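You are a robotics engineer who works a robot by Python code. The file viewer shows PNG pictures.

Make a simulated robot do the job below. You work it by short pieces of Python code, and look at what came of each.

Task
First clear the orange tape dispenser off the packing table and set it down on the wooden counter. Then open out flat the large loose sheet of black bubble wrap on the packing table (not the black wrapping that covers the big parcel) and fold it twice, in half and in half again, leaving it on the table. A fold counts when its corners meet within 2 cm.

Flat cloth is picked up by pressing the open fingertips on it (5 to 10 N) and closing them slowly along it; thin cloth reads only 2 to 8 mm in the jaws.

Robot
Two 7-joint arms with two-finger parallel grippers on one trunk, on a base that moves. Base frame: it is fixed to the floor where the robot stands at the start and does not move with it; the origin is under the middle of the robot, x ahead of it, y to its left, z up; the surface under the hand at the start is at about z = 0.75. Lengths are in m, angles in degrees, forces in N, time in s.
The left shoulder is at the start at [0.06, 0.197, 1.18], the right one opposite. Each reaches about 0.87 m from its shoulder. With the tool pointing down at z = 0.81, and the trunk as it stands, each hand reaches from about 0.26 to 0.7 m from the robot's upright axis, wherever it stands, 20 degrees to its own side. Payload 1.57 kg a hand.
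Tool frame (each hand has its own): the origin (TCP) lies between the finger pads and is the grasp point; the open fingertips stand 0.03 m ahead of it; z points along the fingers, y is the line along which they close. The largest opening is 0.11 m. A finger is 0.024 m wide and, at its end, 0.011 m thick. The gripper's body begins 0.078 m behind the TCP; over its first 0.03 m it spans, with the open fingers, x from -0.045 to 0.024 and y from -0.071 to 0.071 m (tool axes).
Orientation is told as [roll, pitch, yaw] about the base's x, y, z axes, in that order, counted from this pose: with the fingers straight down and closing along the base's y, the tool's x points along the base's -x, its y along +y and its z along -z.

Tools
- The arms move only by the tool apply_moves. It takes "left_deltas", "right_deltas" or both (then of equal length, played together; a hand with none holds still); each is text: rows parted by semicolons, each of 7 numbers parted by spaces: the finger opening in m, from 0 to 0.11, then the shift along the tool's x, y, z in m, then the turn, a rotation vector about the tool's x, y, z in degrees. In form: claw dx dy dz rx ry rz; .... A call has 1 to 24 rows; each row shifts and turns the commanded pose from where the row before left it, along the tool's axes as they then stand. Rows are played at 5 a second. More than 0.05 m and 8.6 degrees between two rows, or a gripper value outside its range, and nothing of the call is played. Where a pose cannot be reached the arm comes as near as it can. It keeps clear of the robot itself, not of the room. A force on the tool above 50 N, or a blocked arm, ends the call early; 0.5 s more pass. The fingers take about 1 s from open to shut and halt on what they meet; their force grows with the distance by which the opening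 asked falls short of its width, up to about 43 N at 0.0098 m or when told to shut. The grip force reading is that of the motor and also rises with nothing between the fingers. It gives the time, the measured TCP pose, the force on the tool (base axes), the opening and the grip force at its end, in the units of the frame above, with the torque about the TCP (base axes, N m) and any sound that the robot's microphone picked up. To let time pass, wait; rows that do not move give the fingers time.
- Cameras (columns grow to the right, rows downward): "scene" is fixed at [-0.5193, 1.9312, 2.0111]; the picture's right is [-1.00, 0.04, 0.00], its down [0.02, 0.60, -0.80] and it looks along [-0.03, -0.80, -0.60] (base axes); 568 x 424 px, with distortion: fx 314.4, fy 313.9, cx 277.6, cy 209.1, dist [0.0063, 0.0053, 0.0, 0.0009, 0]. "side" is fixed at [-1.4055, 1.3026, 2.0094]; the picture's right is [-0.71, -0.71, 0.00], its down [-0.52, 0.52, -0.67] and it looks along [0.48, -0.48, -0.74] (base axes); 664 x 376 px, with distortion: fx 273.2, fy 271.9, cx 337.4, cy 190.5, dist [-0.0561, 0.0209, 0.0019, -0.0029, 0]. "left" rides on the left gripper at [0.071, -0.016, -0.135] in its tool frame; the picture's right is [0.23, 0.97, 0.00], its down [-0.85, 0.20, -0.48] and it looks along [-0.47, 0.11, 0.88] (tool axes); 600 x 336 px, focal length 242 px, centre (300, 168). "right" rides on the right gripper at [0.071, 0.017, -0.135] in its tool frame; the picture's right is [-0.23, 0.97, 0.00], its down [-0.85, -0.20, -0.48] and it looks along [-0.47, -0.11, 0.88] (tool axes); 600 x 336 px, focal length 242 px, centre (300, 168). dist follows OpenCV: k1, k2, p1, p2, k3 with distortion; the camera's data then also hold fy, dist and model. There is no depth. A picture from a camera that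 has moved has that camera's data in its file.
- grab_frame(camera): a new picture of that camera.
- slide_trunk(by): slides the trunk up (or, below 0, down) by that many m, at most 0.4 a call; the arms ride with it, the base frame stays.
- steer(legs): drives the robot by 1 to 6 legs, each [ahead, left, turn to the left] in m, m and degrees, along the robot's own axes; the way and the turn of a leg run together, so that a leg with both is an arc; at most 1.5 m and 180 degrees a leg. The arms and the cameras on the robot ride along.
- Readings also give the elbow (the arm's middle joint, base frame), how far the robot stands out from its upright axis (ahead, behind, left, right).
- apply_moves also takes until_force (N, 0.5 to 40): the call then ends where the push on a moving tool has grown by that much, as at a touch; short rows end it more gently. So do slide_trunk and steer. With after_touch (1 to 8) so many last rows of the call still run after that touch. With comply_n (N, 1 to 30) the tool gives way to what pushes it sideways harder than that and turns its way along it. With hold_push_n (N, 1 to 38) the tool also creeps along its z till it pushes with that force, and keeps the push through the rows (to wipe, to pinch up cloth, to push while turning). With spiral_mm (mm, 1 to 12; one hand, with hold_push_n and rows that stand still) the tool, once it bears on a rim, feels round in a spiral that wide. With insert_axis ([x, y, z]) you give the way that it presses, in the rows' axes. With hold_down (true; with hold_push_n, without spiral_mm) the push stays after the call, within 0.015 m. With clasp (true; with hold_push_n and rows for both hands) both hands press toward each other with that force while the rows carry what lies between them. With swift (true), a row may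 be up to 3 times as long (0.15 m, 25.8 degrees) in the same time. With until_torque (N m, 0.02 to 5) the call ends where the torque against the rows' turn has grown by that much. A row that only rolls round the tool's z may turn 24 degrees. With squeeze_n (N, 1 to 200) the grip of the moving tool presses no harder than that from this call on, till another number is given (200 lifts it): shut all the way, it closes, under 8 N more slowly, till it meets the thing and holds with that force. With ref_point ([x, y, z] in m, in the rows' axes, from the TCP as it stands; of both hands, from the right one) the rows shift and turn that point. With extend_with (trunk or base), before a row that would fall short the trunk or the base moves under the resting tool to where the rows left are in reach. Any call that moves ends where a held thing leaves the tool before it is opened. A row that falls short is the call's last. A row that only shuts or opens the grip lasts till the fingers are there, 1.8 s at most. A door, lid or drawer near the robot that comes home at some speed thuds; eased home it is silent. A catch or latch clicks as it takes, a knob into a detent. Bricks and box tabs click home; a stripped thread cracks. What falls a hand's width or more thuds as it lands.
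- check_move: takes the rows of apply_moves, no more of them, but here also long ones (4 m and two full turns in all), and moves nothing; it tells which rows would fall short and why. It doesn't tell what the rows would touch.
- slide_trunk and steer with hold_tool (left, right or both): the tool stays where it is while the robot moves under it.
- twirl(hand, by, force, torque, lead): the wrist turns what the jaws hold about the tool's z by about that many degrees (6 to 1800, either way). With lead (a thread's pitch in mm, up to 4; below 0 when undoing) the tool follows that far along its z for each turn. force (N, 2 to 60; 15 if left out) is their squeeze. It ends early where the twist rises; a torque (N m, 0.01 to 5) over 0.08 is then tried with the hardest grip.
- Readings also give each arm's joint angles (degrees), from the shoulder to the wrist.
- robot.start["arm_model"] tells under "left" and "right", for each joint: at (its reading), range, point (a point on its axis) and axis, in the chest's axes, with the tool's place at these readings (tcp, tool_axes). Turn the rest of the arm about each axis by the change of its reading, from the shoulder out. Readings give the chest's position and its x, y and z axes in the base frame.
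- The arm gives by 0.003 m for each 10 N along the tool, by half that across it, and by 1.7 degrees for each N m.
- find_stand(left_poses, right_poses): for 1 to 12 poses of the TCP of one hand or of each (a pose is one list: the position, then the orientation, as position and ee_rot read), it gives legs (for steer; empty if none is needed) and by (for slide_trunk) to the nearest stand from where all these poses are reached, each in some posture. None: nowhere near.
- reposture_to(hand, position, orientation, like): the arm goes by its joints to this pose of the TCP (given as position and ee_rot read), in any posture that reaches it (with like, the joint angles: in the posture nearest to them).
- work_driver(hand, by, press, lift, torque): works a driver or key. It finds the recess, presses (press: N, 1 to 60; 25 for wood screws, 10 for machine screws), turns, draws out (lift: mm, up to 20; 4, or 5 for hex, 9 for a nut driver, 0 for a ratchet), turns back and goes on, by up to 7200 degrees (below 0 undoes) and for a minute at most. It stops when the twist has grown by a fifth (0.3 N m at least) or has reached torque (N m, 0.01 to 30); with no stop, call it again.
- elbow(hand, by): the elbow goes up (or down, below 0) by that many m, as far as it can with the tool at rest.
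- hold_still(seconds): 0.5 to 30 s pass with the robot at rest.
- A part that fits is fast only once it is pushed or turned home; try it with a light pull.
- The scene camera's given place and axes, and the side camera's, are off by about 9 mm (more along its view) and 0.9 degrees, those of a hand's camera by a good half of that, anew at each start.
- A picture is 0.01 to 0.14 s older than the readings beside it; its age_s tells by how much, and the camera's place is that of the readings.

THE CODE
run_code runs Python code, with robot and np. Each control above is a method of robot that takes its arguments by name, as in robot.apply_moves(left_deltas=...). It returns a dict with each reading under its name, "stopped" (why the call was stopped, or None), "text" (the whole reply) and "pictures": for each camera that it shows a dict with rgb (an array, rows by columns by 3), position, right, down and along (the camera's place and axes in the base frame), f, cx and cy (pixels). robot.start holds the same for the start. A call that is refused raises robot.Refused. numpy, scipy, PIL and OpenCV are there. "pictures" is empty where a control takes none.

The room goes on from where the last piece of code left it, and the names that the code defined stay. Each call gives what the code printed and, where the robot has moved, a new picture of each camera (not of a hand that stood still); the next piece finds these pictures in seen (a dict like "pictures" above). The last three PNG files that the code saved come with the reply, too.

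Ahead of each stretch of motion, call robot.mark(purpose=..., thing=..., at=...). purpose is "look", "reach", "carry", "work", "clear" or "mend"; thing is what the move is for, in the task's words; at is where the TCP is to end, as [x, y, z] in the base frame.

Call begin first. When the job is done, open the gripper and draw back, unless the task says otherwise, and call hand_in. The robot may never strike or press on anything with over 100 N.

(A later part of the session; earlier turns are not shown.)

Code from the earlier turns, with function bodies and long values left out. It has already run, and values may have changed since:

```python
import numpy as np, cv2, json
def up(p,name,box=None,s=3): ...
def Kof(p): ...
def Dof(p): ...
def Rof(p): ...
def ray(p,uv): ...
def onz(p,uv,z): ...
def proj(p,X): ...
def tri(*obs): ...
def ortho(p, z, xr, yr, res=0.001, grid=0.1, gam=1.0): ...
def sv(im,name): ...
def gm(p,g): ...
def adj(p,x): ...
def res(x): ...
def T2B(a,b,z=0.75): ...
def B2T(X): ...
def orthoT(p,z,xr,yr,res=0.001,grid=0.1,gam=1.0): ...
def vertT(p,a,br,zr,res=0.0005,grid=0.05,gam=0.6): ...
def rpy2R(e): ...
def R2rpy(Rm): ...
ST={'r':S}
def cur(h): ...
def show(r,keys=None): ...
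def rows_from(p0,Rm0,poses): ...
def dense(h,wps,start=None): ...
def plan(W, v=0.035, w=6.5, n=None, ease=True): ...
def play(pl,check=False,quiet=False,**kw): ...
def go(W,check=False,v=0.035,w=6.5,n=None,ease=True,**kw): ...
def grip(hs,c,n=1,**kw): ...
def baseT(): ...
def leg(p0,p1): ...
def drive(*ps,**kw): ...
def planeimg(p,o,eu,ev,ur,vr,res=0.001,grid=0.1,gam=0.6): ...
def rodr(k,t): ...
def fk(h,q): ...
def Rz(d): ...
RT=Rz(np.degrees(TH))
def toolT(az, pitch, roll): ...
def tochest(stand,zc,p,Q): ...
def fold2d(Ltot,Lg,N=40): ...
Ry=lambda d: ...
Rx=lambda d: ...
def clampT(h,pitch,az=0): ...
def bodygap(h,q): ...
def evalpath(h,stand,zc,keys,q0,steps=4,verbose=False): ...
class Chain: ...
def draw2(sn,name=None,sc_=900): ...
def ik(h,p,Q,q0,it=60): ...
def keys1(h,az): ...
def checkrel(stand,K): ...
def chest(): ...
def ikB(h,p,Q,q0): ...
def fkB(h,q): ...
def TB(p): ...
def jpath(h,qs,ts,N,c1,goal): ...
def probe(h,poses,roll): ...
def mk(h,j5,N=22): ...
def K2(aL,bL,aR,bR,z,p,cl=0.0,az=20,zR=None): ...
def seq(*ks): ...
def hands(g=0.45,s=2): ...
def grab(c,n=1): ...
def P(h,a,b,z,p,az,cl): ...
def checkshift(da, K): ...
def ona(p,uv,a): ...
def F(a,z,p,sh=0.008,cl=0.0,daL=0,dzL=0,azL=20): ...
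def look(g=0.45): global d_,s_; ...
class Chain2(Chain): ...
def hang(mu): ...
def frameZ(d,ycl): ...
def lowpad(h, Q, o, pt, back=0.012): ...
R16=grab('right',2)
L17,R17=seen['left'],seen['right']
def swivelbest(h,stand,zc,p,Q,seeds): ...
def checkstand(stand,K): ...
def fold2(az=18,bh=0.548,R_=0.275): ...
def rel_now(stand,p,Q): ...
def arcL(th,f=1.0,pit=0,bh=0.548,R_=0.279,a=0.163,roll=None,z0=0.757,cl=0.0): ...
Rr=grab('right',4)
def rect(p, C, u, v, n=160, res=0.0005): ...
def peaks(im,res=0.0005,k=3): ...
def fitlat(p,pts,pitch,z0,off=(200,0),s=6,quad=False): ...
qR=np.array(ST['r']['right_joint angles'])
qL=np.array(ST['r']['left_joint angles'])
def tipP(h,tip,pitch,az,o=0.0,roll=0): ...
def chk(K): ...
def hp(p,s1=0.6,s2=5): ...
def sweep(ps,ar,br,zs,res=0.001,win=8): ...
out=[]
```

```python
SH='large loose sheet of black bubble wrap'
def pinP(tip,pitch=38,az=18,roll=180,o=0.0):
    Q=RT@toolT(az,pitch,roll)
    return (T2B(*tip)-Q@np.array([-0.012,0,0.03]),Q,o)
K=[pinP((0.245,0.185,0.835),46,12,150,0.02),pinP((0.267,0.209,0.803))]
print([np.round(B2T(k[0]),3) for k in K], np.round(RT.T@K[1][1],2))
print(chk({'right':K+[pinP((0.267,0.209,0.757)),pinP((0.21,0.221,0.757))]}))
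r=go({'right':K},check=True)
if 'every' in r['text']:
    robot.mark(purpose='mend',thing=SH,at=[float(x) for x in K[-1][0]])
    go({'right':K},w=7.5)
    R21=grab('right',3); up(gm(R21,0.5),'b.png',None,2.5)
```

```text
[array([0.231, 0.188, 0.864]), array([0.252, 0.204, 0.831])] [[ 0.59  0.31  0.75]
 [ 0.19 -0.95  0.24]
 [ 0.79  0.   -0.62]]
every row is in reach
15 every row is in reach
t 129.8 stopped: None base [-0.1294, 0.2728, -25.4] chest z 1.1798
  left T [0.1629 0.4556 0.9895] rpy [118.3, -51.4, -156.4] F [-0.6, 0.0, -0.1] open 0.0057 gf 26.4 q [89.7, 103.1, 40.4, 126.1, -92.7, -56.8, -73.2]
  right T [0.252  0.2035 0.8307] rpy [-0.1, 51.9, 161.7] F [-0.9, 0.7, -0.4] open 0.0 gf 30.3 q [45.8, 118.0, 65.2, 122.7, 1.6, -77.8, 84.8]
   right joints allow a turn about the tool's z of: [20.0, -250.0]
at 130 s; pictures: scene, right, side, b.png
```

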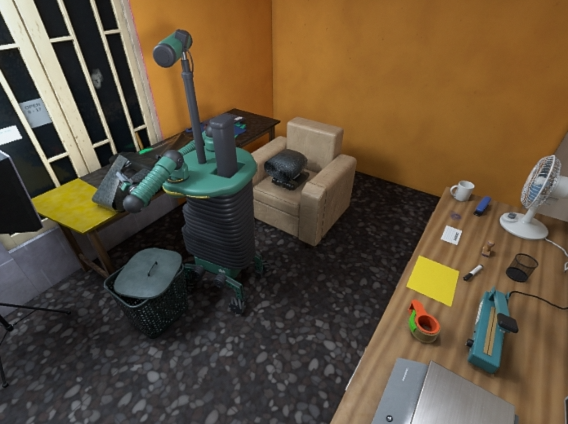

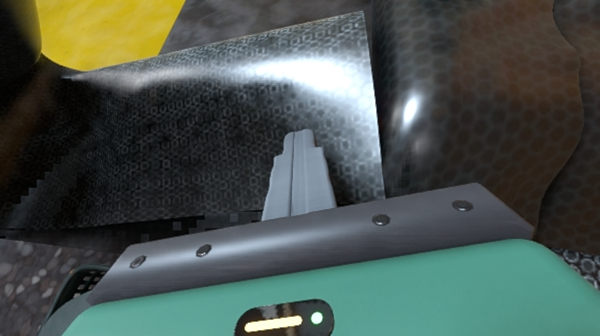

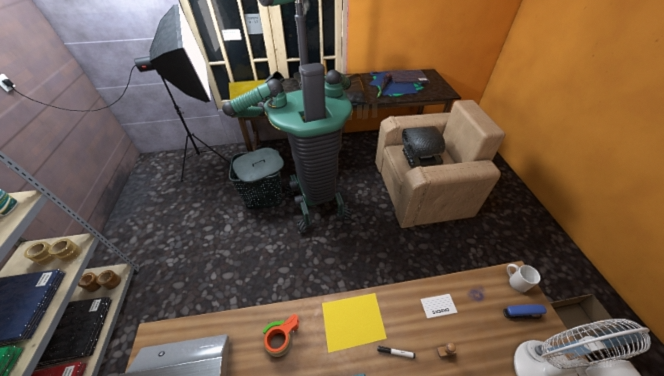

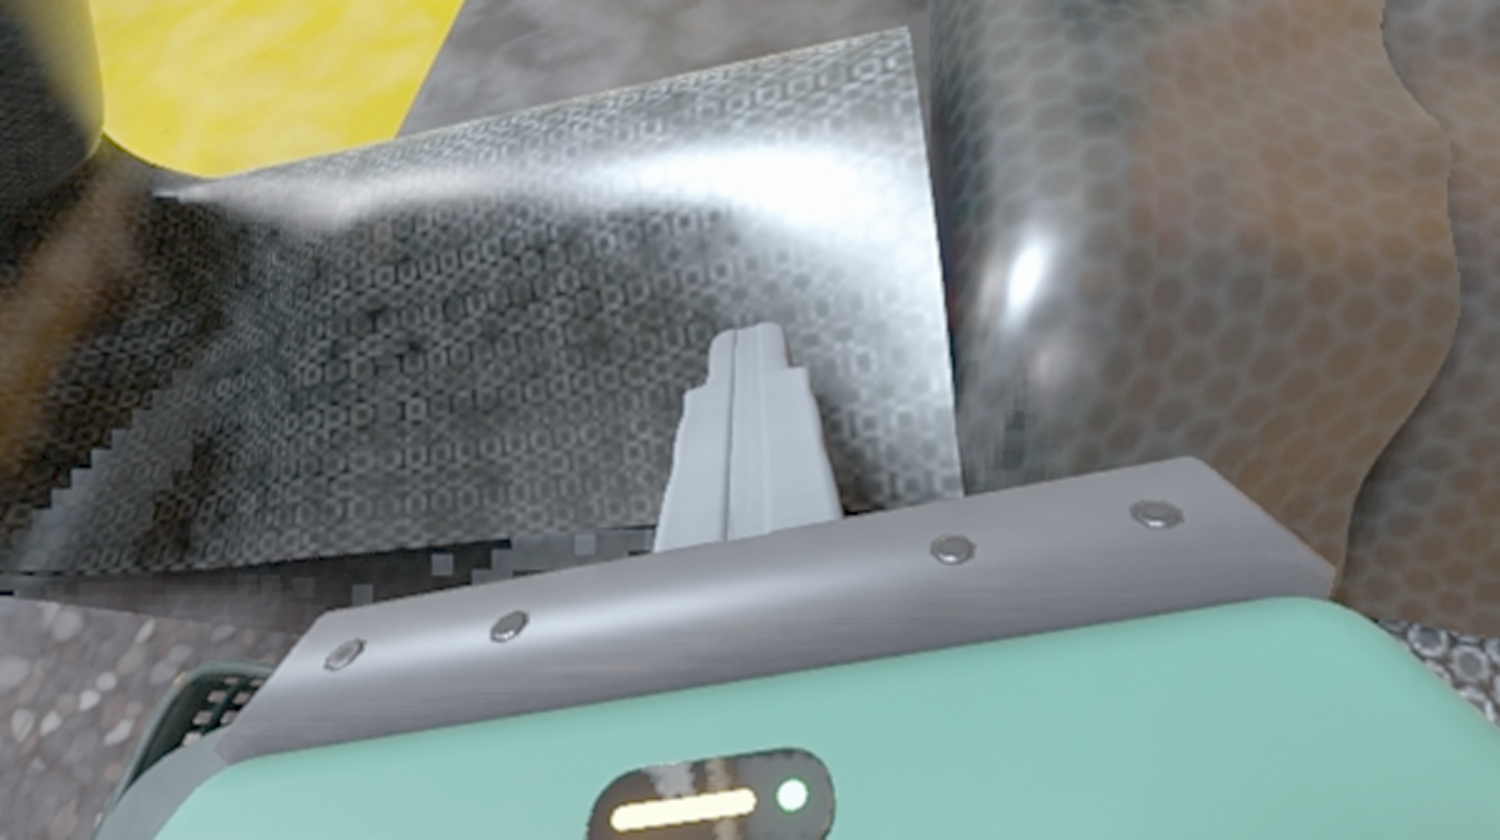

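```python
for nm,uv in [('L2 edge',(260,210.5)),('L2',(200,216)),('L2',(100,225)),('L2',(10,230)),('L1',(5,238.5)),('L1',(120,253)),('vertex',(65,77)),('apex R',(363,11)),('R edge',(385,197))]:
    print(nm,uv,[np.round(B2T(onz(R21,uv,z))[:2],3).tolist() for z in (0.757,0.775,0.8)])
sv(orthoT(R21,0.76,(0.15,0.48),(0.08,0.65),0.0005,0.05,0.45),'a.png')
print(np.round(B2T(R21['position']),3))
```

```text
L2 edge (260, 210.5) [[0.234, 0.253], [0.231, 0.246], [0.227, 0.236]]
L2 (200, 216) [[0.221, 0.313], [0.219, 0.301], [0.216, 0.284]]
L2 (100, 225) [[0.196, 0.424], [0.196, 0.402], [0.196, 0.373]]
L2 (10, 230) [[0.173, 0.541], [0.175, 0.51], [0.178, 0.466]]
L1 (5, 238.5) [[0.164, 0.541], [0.167, 0.51], [0.171, 0.466]]
L1 (120, 253) [[0.174, 0.386], [0.176, 0.368], [0.179, 0.342]]
vertex (65, 77) [[0.392, 0.607], [0.375, 0.57], [0.353, 0.519]]
apex R (363, 11) [[0.499, 0.179], [0.473, 0.178], [0.438, 0.177]]
R edge (385, 197) [[0.261, 0.142], [0.256, 0.144], [0.248, 0.147]]
[0.198 0.168 0.972]
at 130 s; pictures: a.png
```

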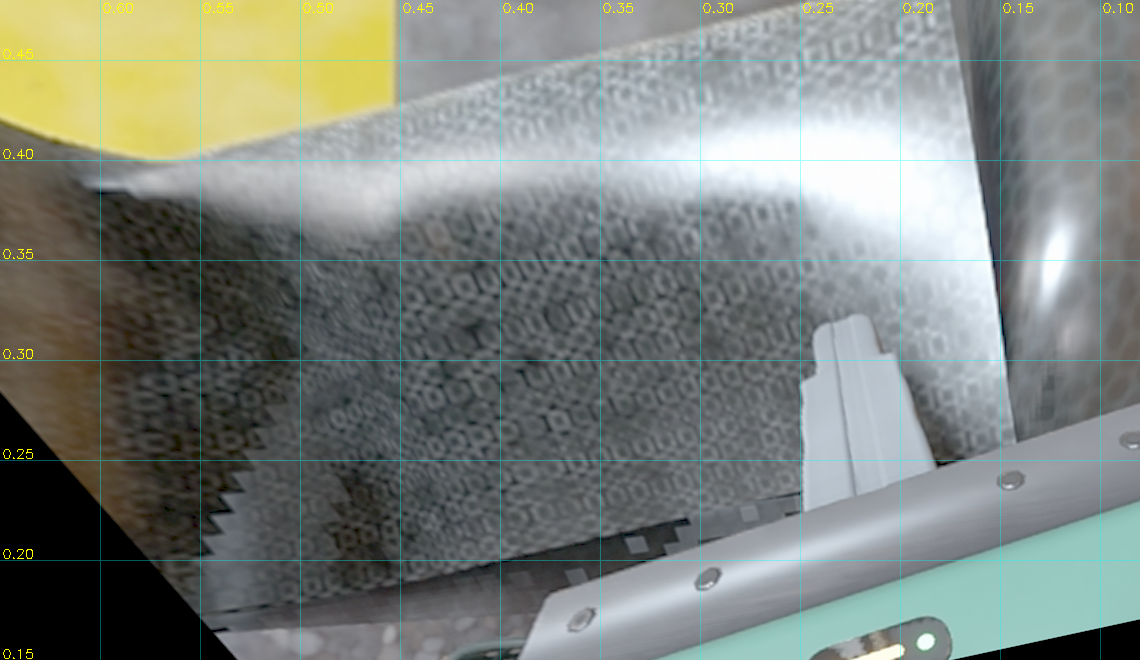

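```python
robot.mark(purpose='mend',thing=SH,at=[float(x) for x in pinP((0.209,0.226,0.757))[0]])
go({'right':[pinP((0.268,0.209,0.772))]},v=0.012)
r=go({'right':[pinP((0.268,0.209,0.750))]},v=0.004,ease=False,until_force=2.0)
p,Q=cur('right'); tip=B2T(p+Q@np.array([-0.012,0,0.03])); print('tip',np.round(tip,4))
R22=grab('right',2); up(gm(R22,0.5),'b.png',None,2.5)
```

```text
t 131.1 stopped: None base [-0.1294, 0.2728, -25.4] chest z 1.1798
  left T [0.163  0.4556 0.9894] rpy [118.3, -51.4, -156.4] F [0.2, 1.0, -0.3] open 0.0057 gf 25.8 q [89.7, 103.1, 40.4, 126.1, -92.7, -56.8, -73.2]
  right T [0.251  0.2037 0.8013] rpy [-0.2, 52.3, 161.2] F [-0.9, -0.4, -0.3] open 0.0 gf 29.7 q [45.5, 120.5, 61.9, 118.4, -2.9, -75.1, 87.2]
   right joints allow a turn about the tool's z of: [20.0, -240.0]
t 132.9 stopped: stopped in row 7 (right hand): the force on the tool changed by as much as was asked; the commanded pose now lies on the row's line, as far along as the tool got base [-0.1294, 0.2728, -25.4] chest z 1.1798
  left T [0.1629 0.4557 0.9894] rpy [118.3, -51.4, -156.4] F [0.4, 0.3, 0.3] open 0.0057 gf 25.7 q [89.7, 103.1, 40.4, 126.0, -92.7, -56.8, -73.2]
  right T [0.2537 0.2051 0.7845] rpy [0.0, 52.5, 161.5] F [0.1, 0.4, 1.5] open 0.0 gf 30.1 q [45.3, 121.4, 60.5, 115.9, -4.5, -73.2, 88.2]
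   right joints allow a turn about the tool's z of: [10.0, -230.0] | stopped in row 7 (right hand): the force on the tool changed by as much as was asked; the commanded pose now lies on the row's line, as far along as the tool got
tip [0.2694 0.2101 0.7567]
at 133 s; pictures: scene, right, side, b.png
```

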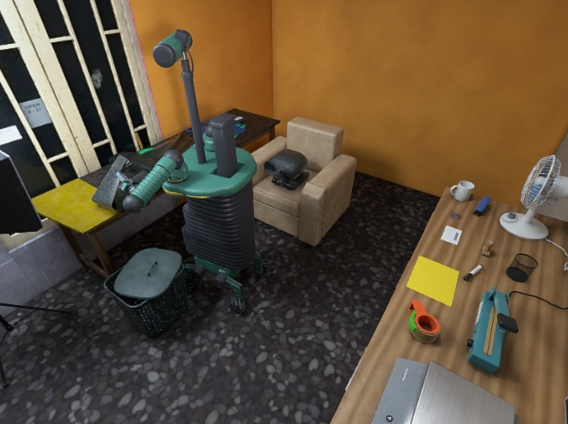

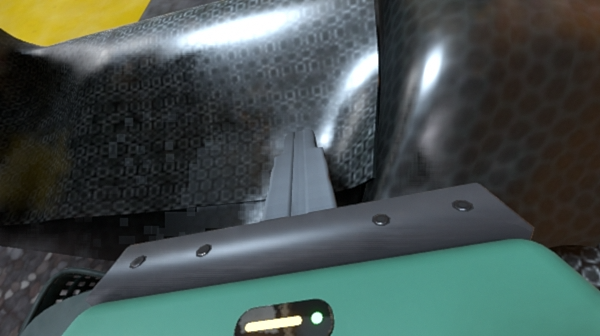

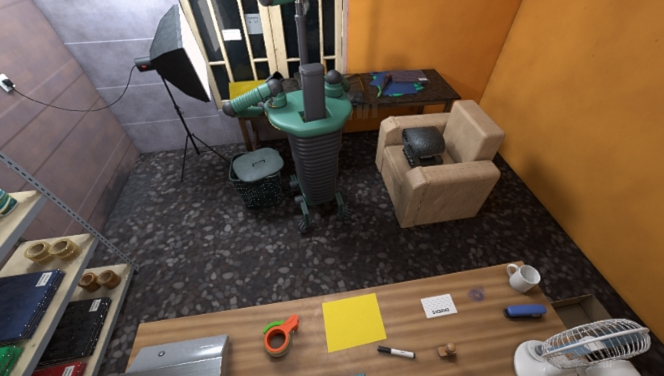

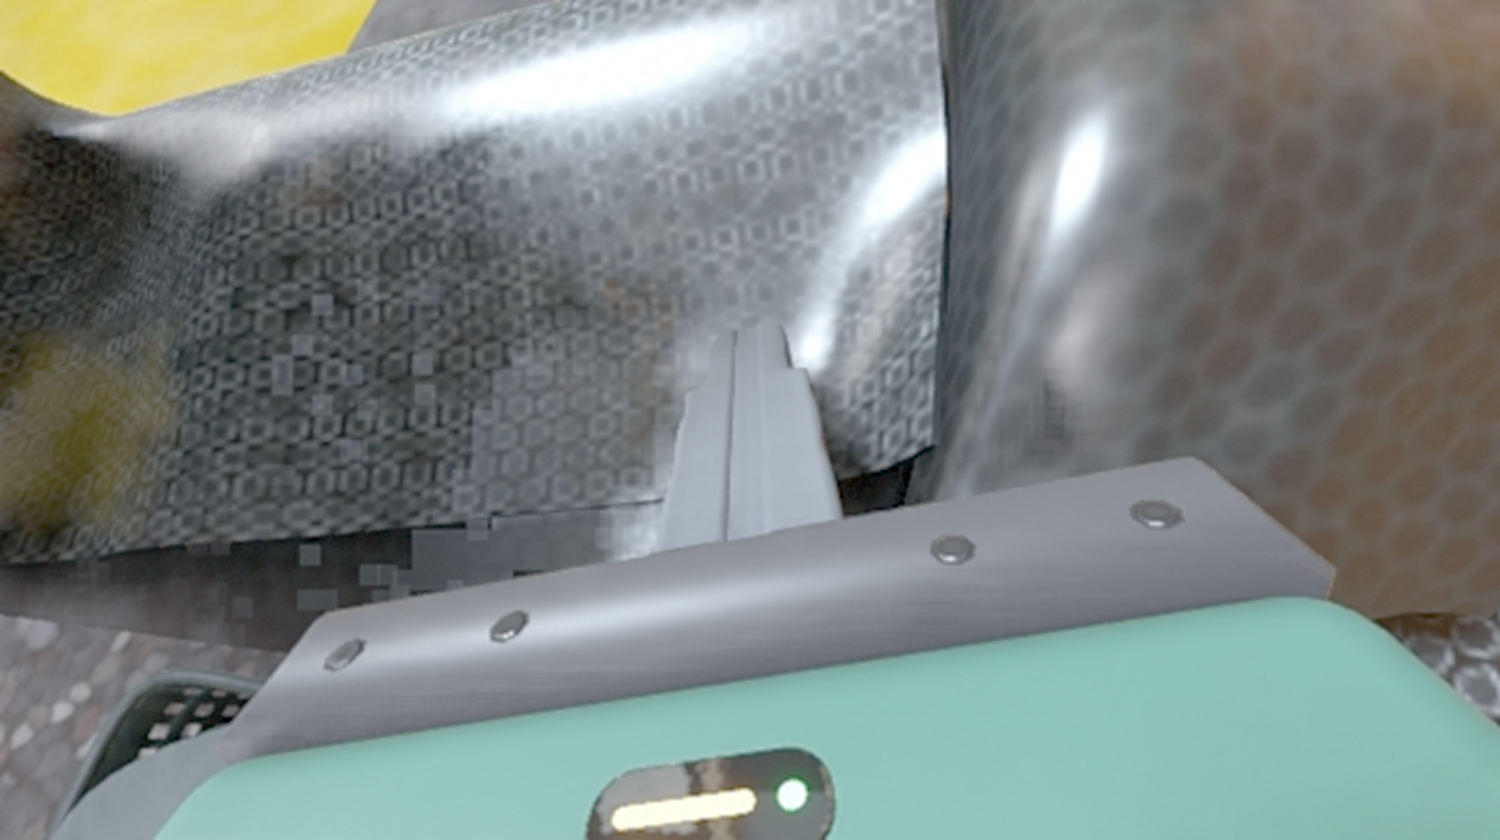

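```python
for nm,uv in [('L2 edge',(265,199.5)),('L2',(195,207)),('L2',(10,225)),('L1',(5,246)),('L1',(110,257)),('L2 corner',(374,178)),('L1 right edge',(362,195))]:
    print(nm,uv,[np.round(B2T(onz(R22,uv,z))[:2],3).tolist() for z in (0.755,0.77,0.785)])
e2=B2T(onz(R22,(265,199.5),0.757)); print(e2)
da=(0.184-e2[0]); print(da)
end=(tip[0]+da-0.003,tip[1]+0.013,0.7565); print(end)
go({'right':[pinP(end)]},v=0.007)
p,Q=cur('right'); print('tip',np.round(B2T(p+Q@np.array([-0.012,0,0.03])),4))
R23=grab('right',3); up(gm(R23,0.45),'b.png',None,2.5)
```

```text
L2 edge (265, 199.5) [[0.235, 0.234], [0.232, 0.228], [0.228, 0.222]]
L2 (195, 207) [[0.222, 0.29], [0.22, 0.279], [0.218, 0.269]]
L2 (10, 225) [[0.183, 0.466], [0.184, 0.44], [0.185, 0.414]]
L1 (5, 246) [[0.166, 0.458], [0.169, 0.432], [0.171, 0.407]]
L1 (110, 257) [[0.175, 0.348], [0.177, 0.332], [0.179, 0.316]]
L2 corner (374, 178) [[0.261, 0.156], [0.255, 0.157], [0.249, 0.158]]
L1 right edge (362, 195) [[0.247, 0.164], [0.243, 0.164], [0.238, 0.165]]
[0.23468235 0.23322554 0.757     ]
-0.050682353841841554
(np.float64(0.21572495119859497), np.float64(0.2231361649411647), 0.7565)
t 135.4 stopped: None base [-0.1294, 0.2728, -25.4] chest z 1.1819
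  left T [0.1628 0.4555 0.9893] rpy [118.3, -51.4, -156.4] F [0.4, -0.3, -0.1] open 0.0057 gf 25.6 q [89.6, 103.2, 40.4, 125.9, -92.8, -56.8, -73.1]
  right T [0.1991 0.218  0.7854] rpy [0.3, 52.0, 161.9] F [0.3, 0.0, 0.6] open 0.0 gf 30.2 q [42.3, 123.2, 56.7, 121.1, -7.7, -82.1, 91.7]
   right joints allow a turn about the tool's z of: [0.0, -220.0]
tip [0.2146 0.2229 0.7575]
at 135 s; pictures: scene, right, side, b.png
```

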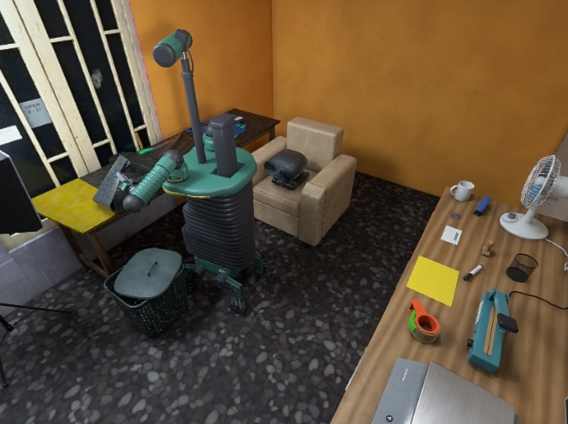

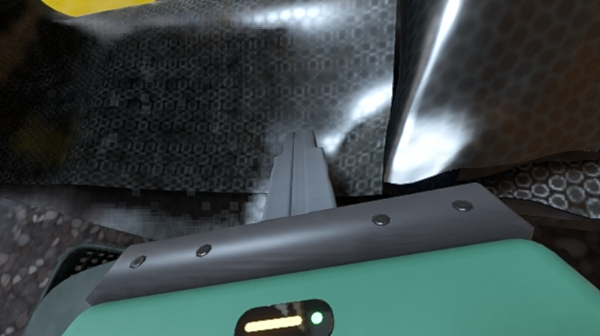

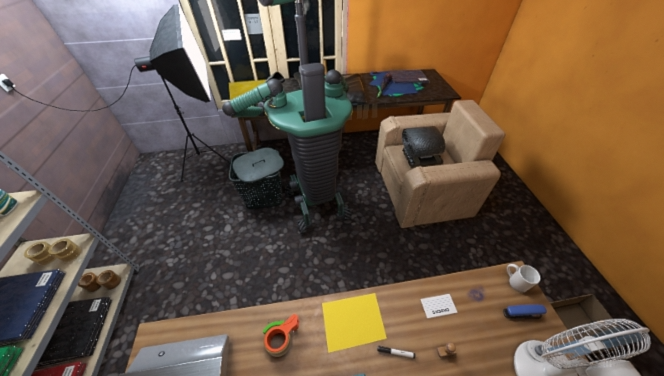

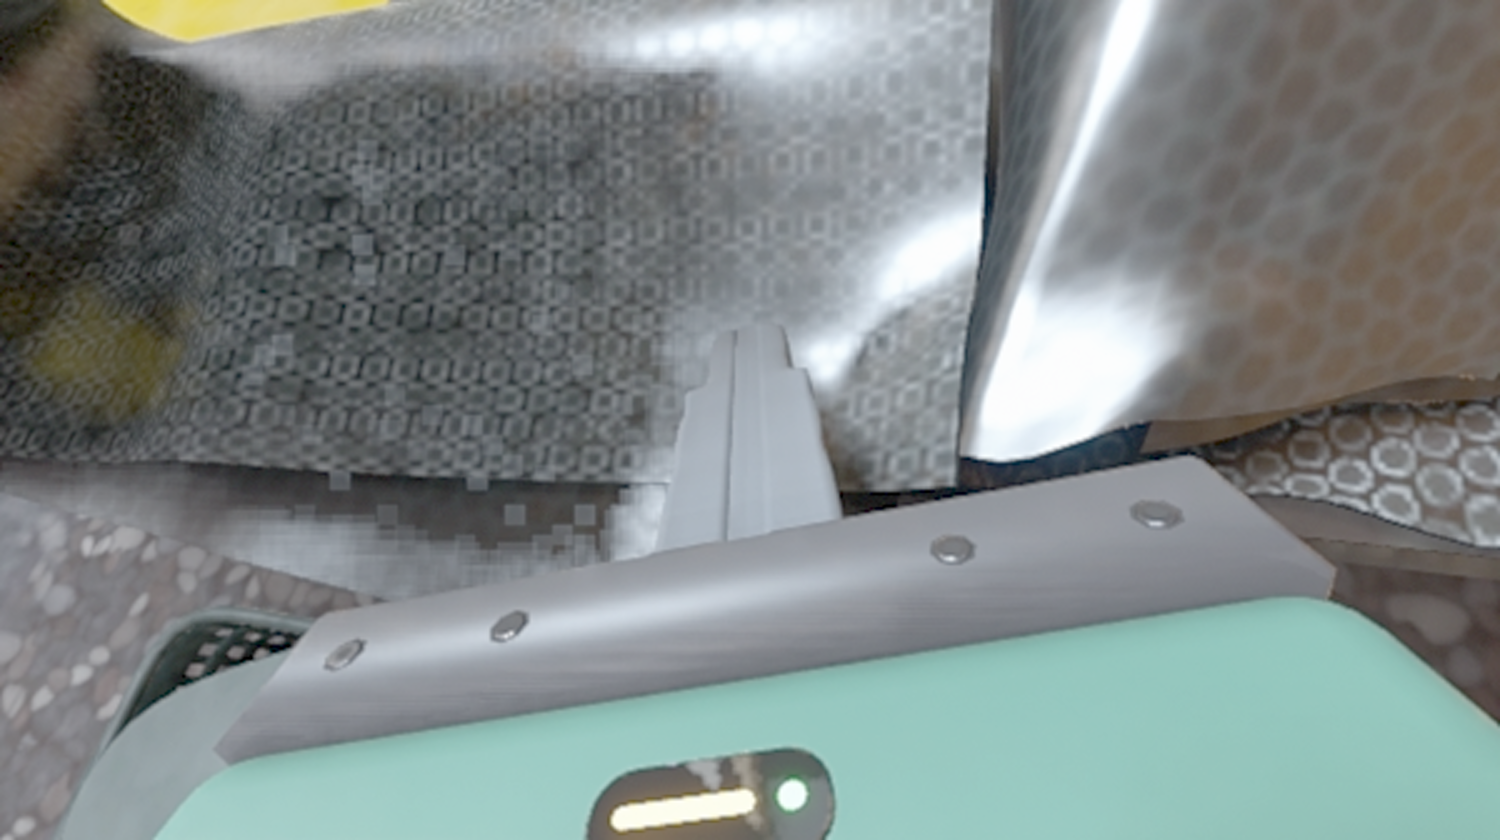

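```python
for nm,uv in [('L2 edge',(265,193)),('L2',(195,193)),('L2',(100,186.5)),('L2',(10,183)),('L1',(5,198)),('L1',(80,221)),('L1',(150,237)),('L2 corner',(382,195)),('vertex',(58,22))]:
    print(nm,uv,[np.round(B2T(onz(R23,uv,z))[:2],3).tolist() for z in (0.74,0.755,0.77,0.785)])
sv(orthoT(R23,0.756,(0.10,0.42),(0.08,0.65),0.0005,0.05,0.45),'a.png')
Ll=grab('left',3); Ss=grab('scene',4)
up(gm(Ss,0.5),'c.png',(70,130,170,220),10); up(gm(Ll,0.45),'b.png',None,2)
```

```text
L2 edge (265, 193) [[0.192, 0.254], [0.188, 0.248], [0.184, 0.242], [0.18, 0.237]]
L2 (195, 193) [[0.184, 0.318], [0.181, 0.307], [0.178, 0.296], [0.175, 0.285]]
L2 (100, 186.5) [[0.178, 0.421], [0.176, 0.402], [0.173, 0.383], [0.17, 0.363]]
L2 (10, 183) [[0.169, 0.538], [0.167, 0.509], [0.165, 0.48], [0.163, 0.451]]
L1 (5, 198) [[0.153, 0.532], [0.152, 0.504], [0.152, 0.475], [0.151, 0.447]]
L1 (80, 221) [[0.144, 0.425], [0.144, 0.405], [0.144, 0.386], [0.144, 0.366]]
L1 (150, 237) [[0.142, 0.346], [0.142, 0.333], [0.142, 0.32], [0.143, 0.306]]
L2 corner (382, 195) [[0.201, 0.162], [0.197, 0.163], [0.192, 0.165], [0.187, 0.167]]
vertex (58, 22) [[0.417, 0.642], [0.395, 0.605], [0.373, 0.568], [0.351, 0.531]]
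at 135 s; pictures: a.png, c.png, b.png
```

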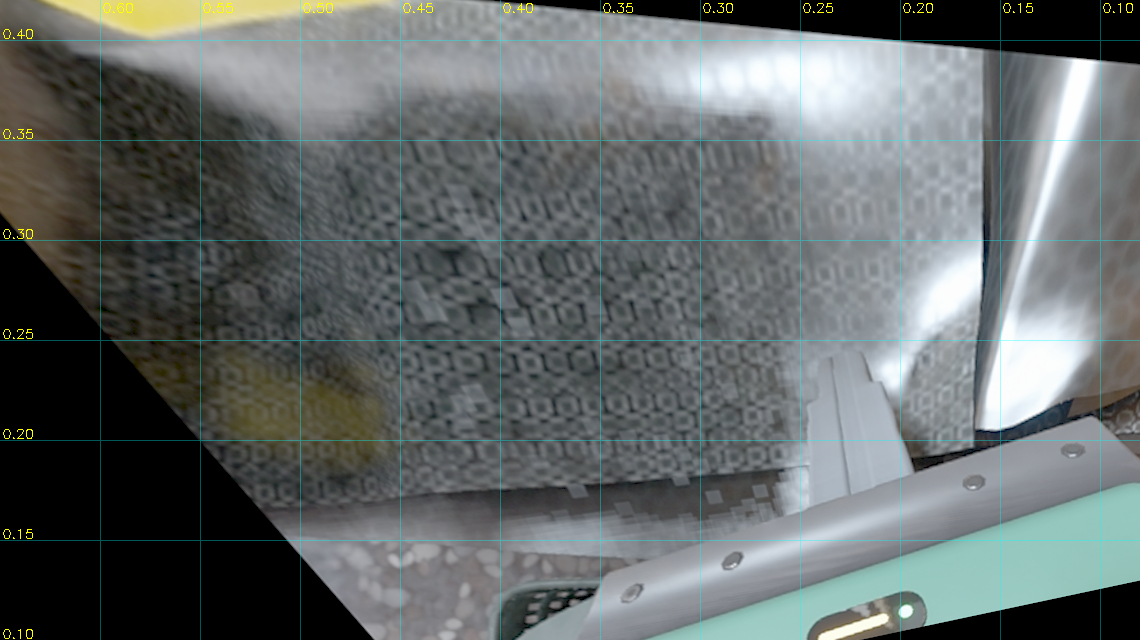

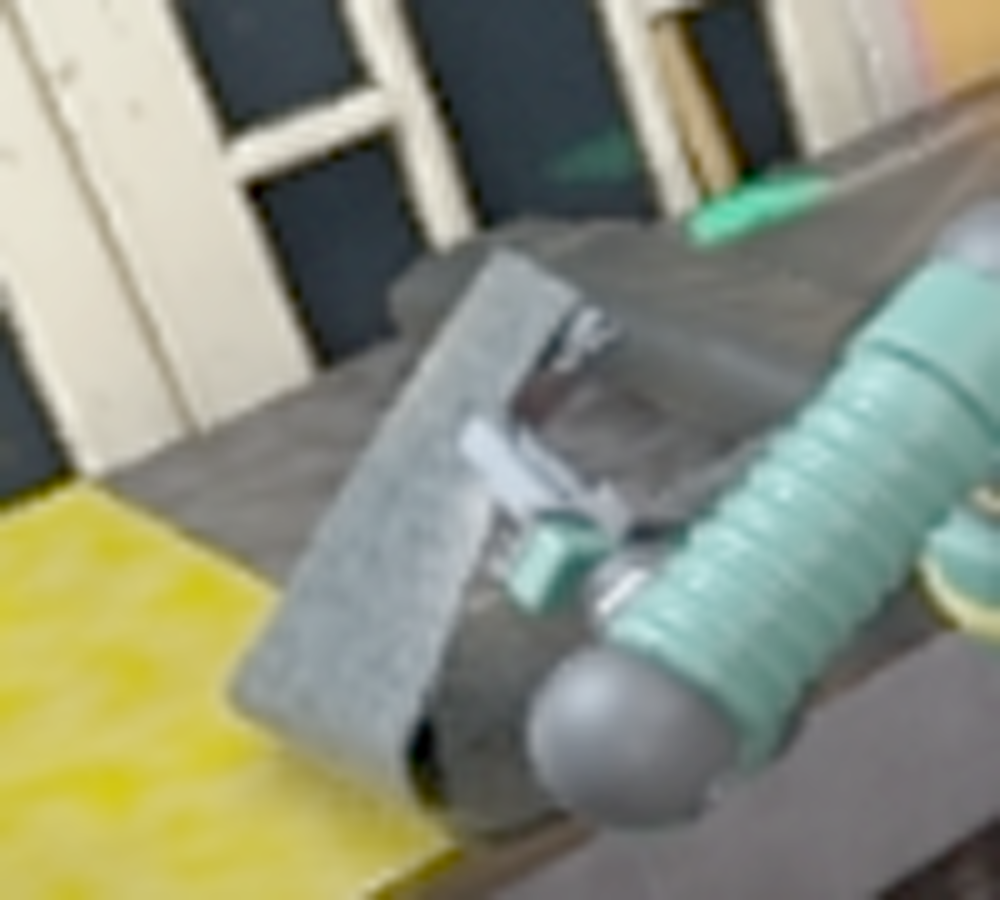

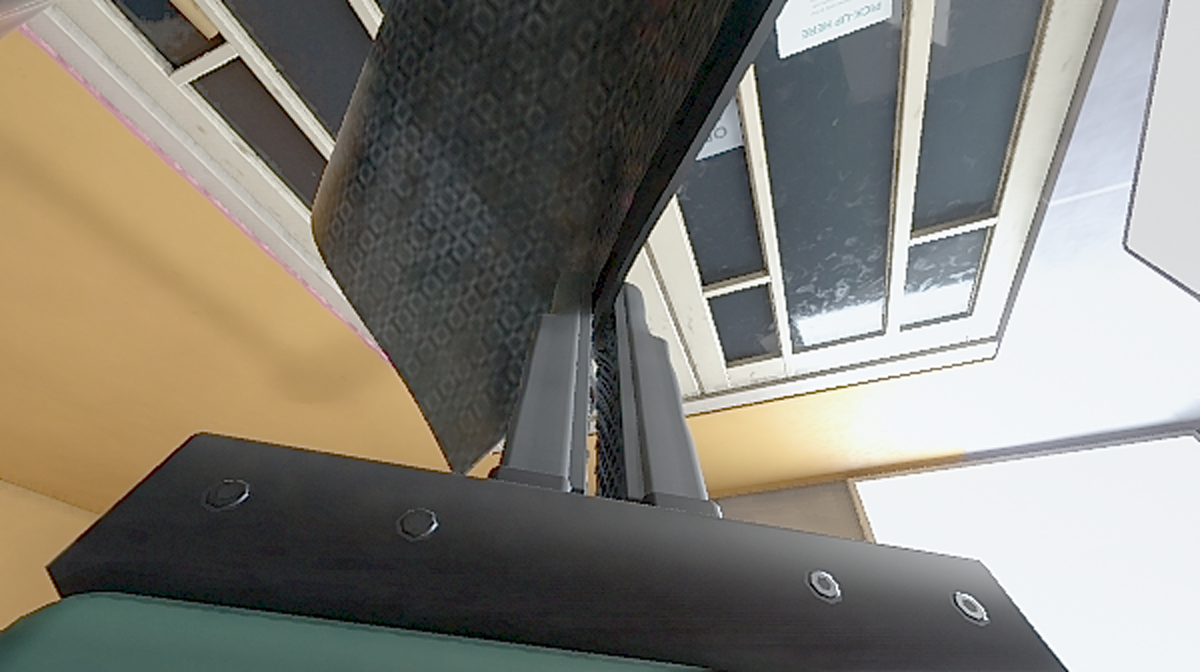

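```python
pL,QL=cur('left')
K={'right':[pinP((0.222,0.235,0.756),az=19),pinP((0.255,0.303,0.756),az=24)],
   'left':[(pL+T2B(0.003,0.012,0),QL,0.0),(pL+T2B(0.02,0.08,0),QL,0.0)]}
r=go(K,check=True,v=0.008)
if 'every' in r['text']:
    robot.mark(purpose='mend',thing=SH,at=[float(x) for x in K['right'][-1][0]])
    go(K,v=0.008)
    p,Q=cur('right'); print('tip',np.round(B2T(p+Q@np.array([-0.012,0,0.03])),4))
    R24=grab('right',3); up(gm(R24,0.45),'b.png',None,2.5)
    sv(orthoT(R24,0.756,(0.12,0.46),(0.12,0.72),0.0005,0.05,0.45),'a.png')
    Ss=grab('scene',4); up(gm(Ss,0.5),'c.png',(60,130,160,220),10)
```

```text
14 every row is in reach
t 139.2 stopped: None base [-0.1294, 0.2728, -25.4] chest z 1.1795
  left T [0.1831 0.5343 0.9871] rpy [118.3, -51.4, -156.4] F [-0.3, 0.7, 0.0] open 0.0057 gf 25.7 q [88.1, 97.0, 43.8, 115.0, -96.0, -57.9, -56.1]
  right T [0.2402 0.2959 0.7844] rpy [0.0, 51.9, 167.5] F [-0.5, 0.5, 3.7] open 0.0 gf 30.3 q [24.1, 113.9, 63.1, 107.1, 3.6, -72.9, 97.4]
   left joints allow a turn about the tool's z of: [160.0, -220.0] | right joints allow a turn about the tool's z of: [0.0, -180.0]
tip [0.255  0.3024 0.7564]
at 139 s; pictures: scene, right, left, side, b.png, a.png, c.png
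```

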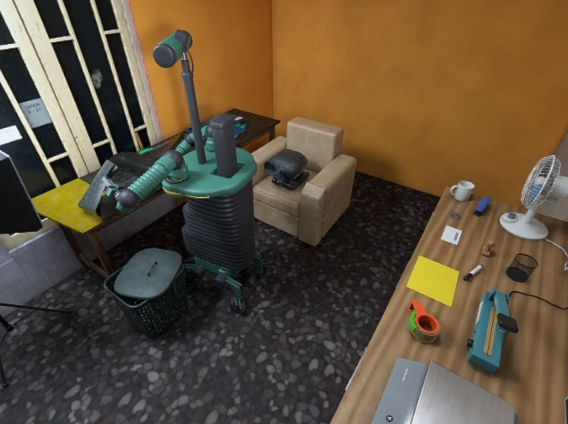

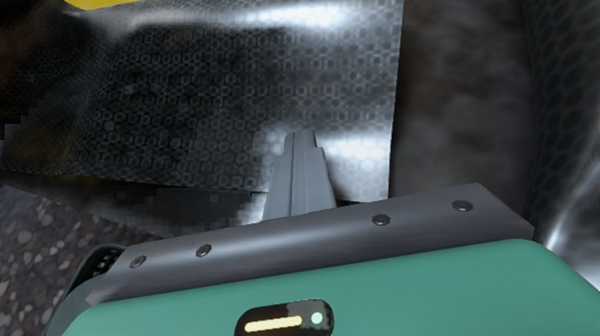

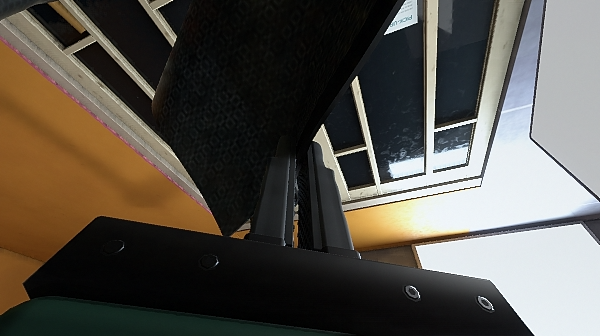

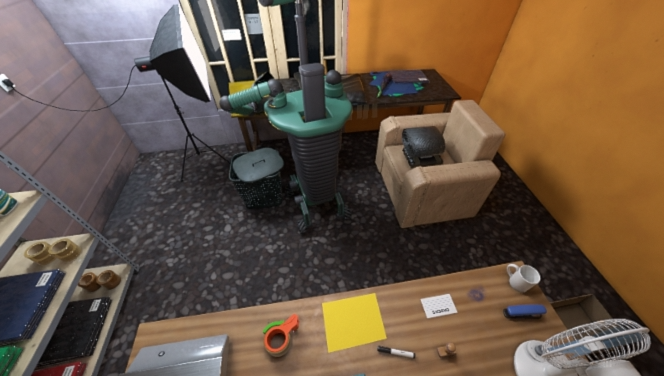

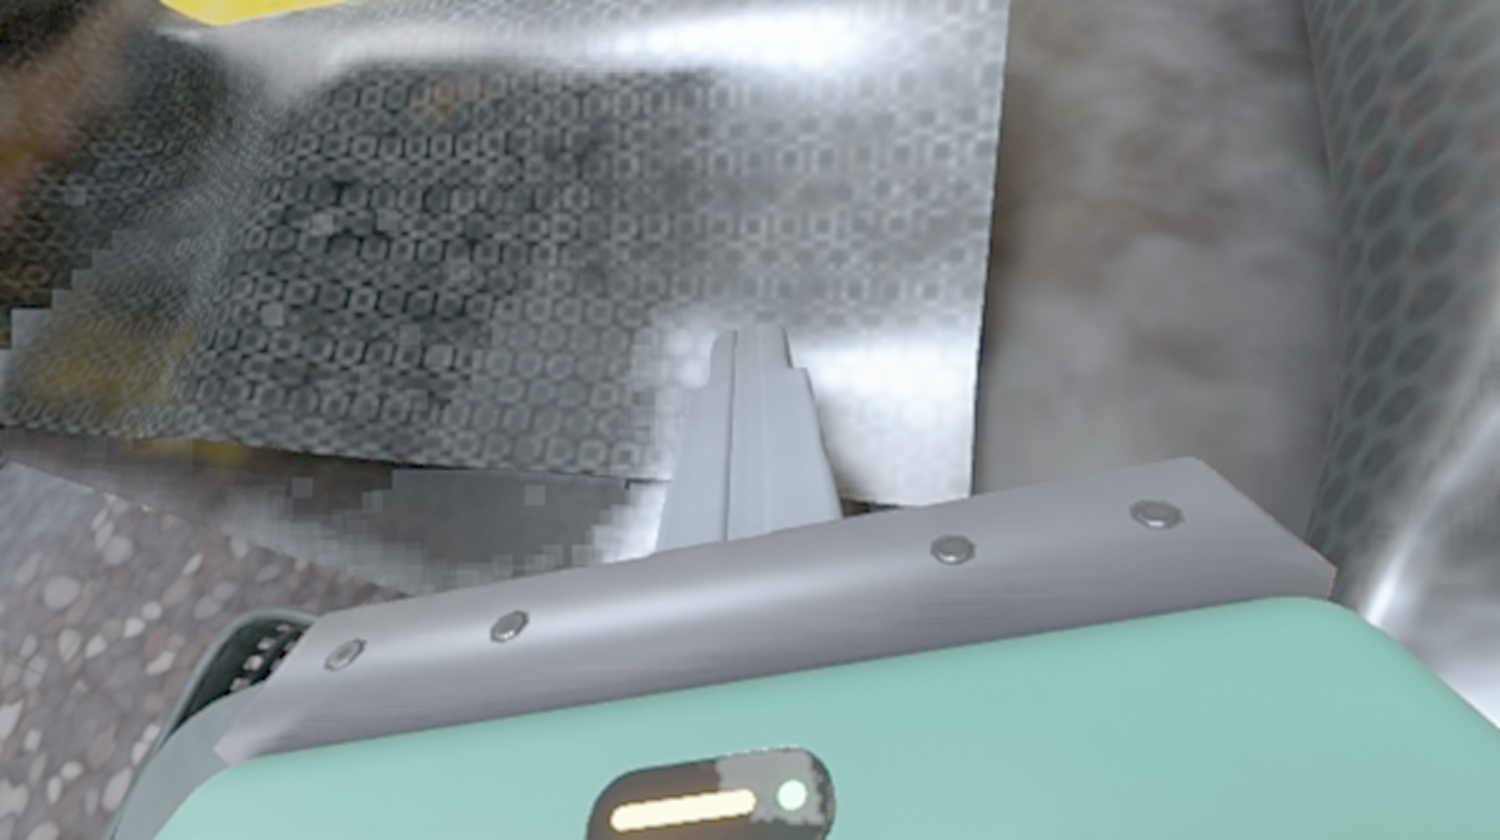

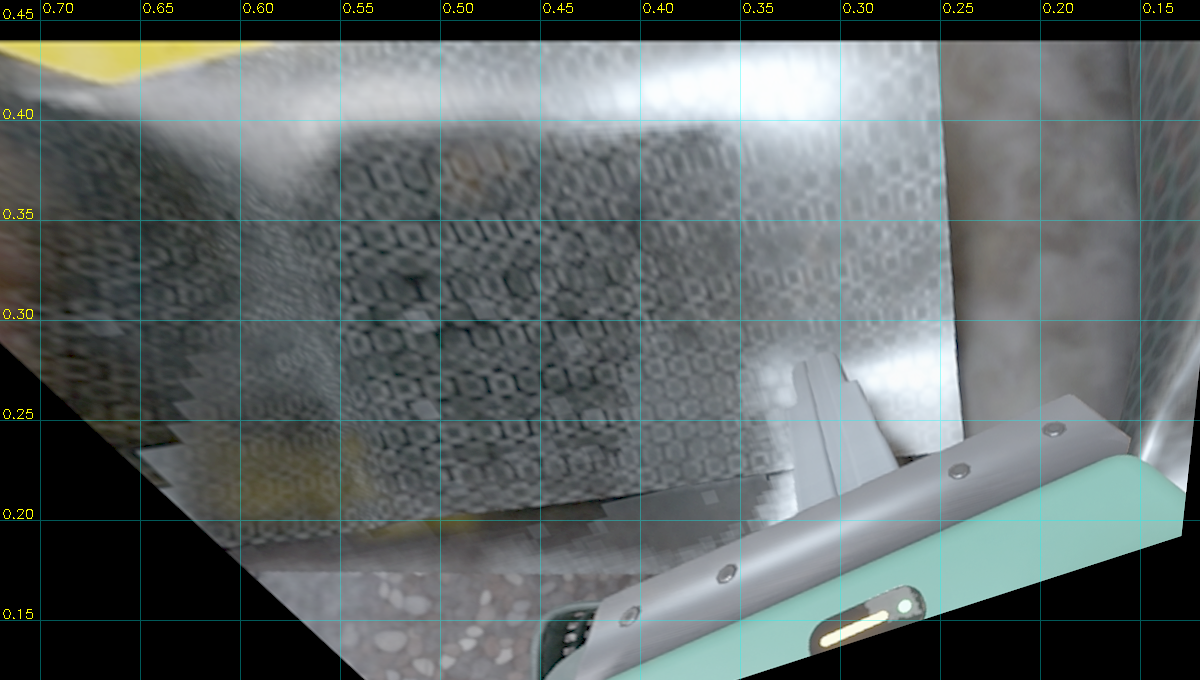

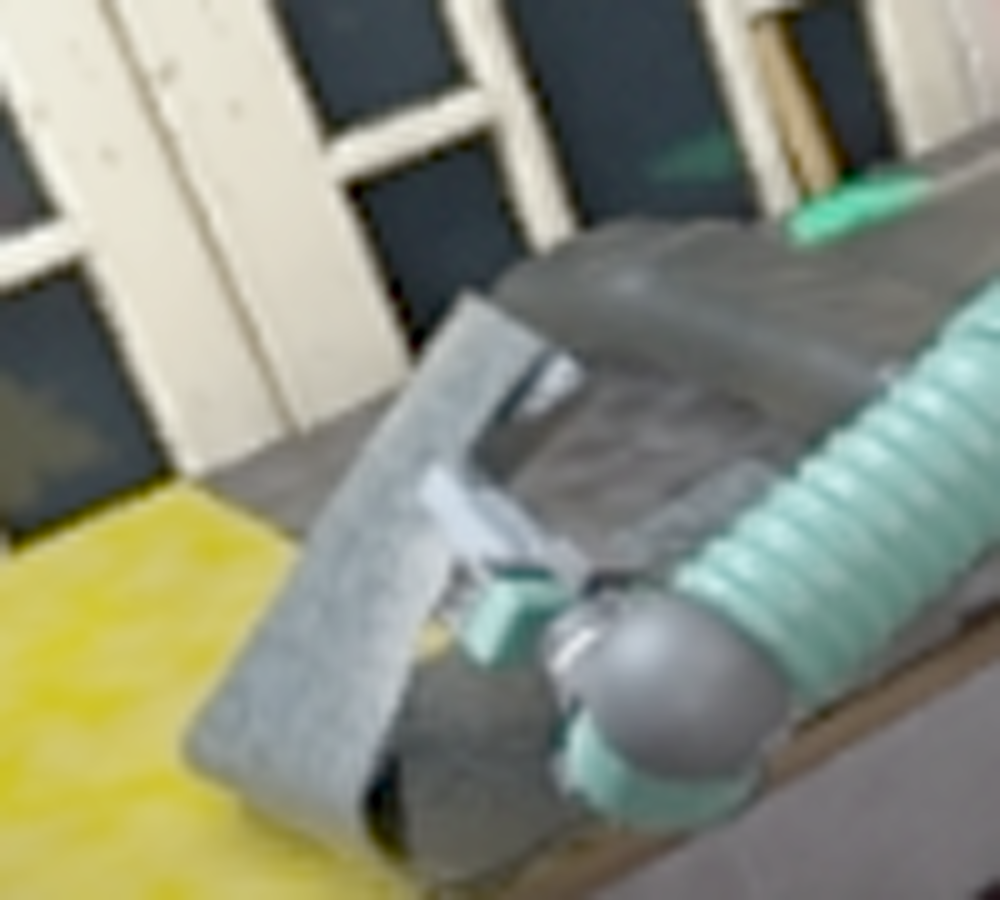

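```python
K1=[pinP((0.256,0.303,0.785),az=24),pinP((0.305,0.302,0.826),az=24),pinP((0.358,0.30,0.83),az=24),pinP((0.366,0.30,0.805),az=24),pinP((0.364,0.30,0.772),az=24)]
K2=[pinP((0.355,0.301,0.769),az=24),pinP((0.302,0.306,0.766),az=24)]
print(chk({'right':K1+K2}))
r=go({'right':K1},check=True,v=0.018)
if 'every' in r['text']:
    robot.mark(purpose='mend',thing=SH,at=[float(x) for x in K2[-1][0]])
    go({'right':K1},v=0.018); R25=grab('right',2)
    go({'right':K2},v=0.008); R26=grab('right',2)
    sv(np.vstack([cv2.resize(gm(p,0.45),None,fx=2,fy=2,interpolation=cv2.INTER_CUBIC) for p in (R25,R26)]),'b.png')
    Ss=grab('scene',4); up(gm(Ss,0.5),'c.png',(60,130,160,220),10)
```

```text
every row is in reach
14 every row is in reach
t 142.6 stopped: None base [-0.1294, 0.2728, -25.4] chest z 1.1789
  left T [0.1833 0.5345 0.9868] rpy [118.3, -51.5, -156.4] F [0.4, -0.3, 0.6] open 0.0057 gf 26.3 q [88.2, 97.0, 43.7, 115.1, -96.0, -57.9, -56.1]
  right T [0.3508 0.293  0.7979] rpy [0.0, 51.8, 167.4] F [-0.2, -0.5, -0.7] open 0.0 gf 29.9 q [23.4, 109.7, 69.4, 90.8, 12.5, -56.4, 88.8]
   right joints allow a turn about the tool's z of: [10.0, -200.0]
t 144.9 stopped: None base [-0.1294, 0.2728, -25.4] chest z 1.1789
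  left T [0.1833 0.5345 0.9868] rpy [118.3, -51.5, -156.4] F [-0.9, 0.1, 0.3] open 0.0057 gf 25.7 q [88.2, 97.0, 43.7, 115.1, -96.0, -57.9, -56.1]
  right T [0.2858 0.3007 0.7949] rpy [0.0, 51.6, 168.1] F [-0.4, 0.3, 0.3] open 0.0 gf 30.5 q [24.4, 112.0, 66.8, 101.4, 7.8, -66.1, 92.6]
   right joints allow a turn about the tool's z of: [0.0, -190.0]
at 145 s; pictures: scene, right, side, b.png, c.png
```

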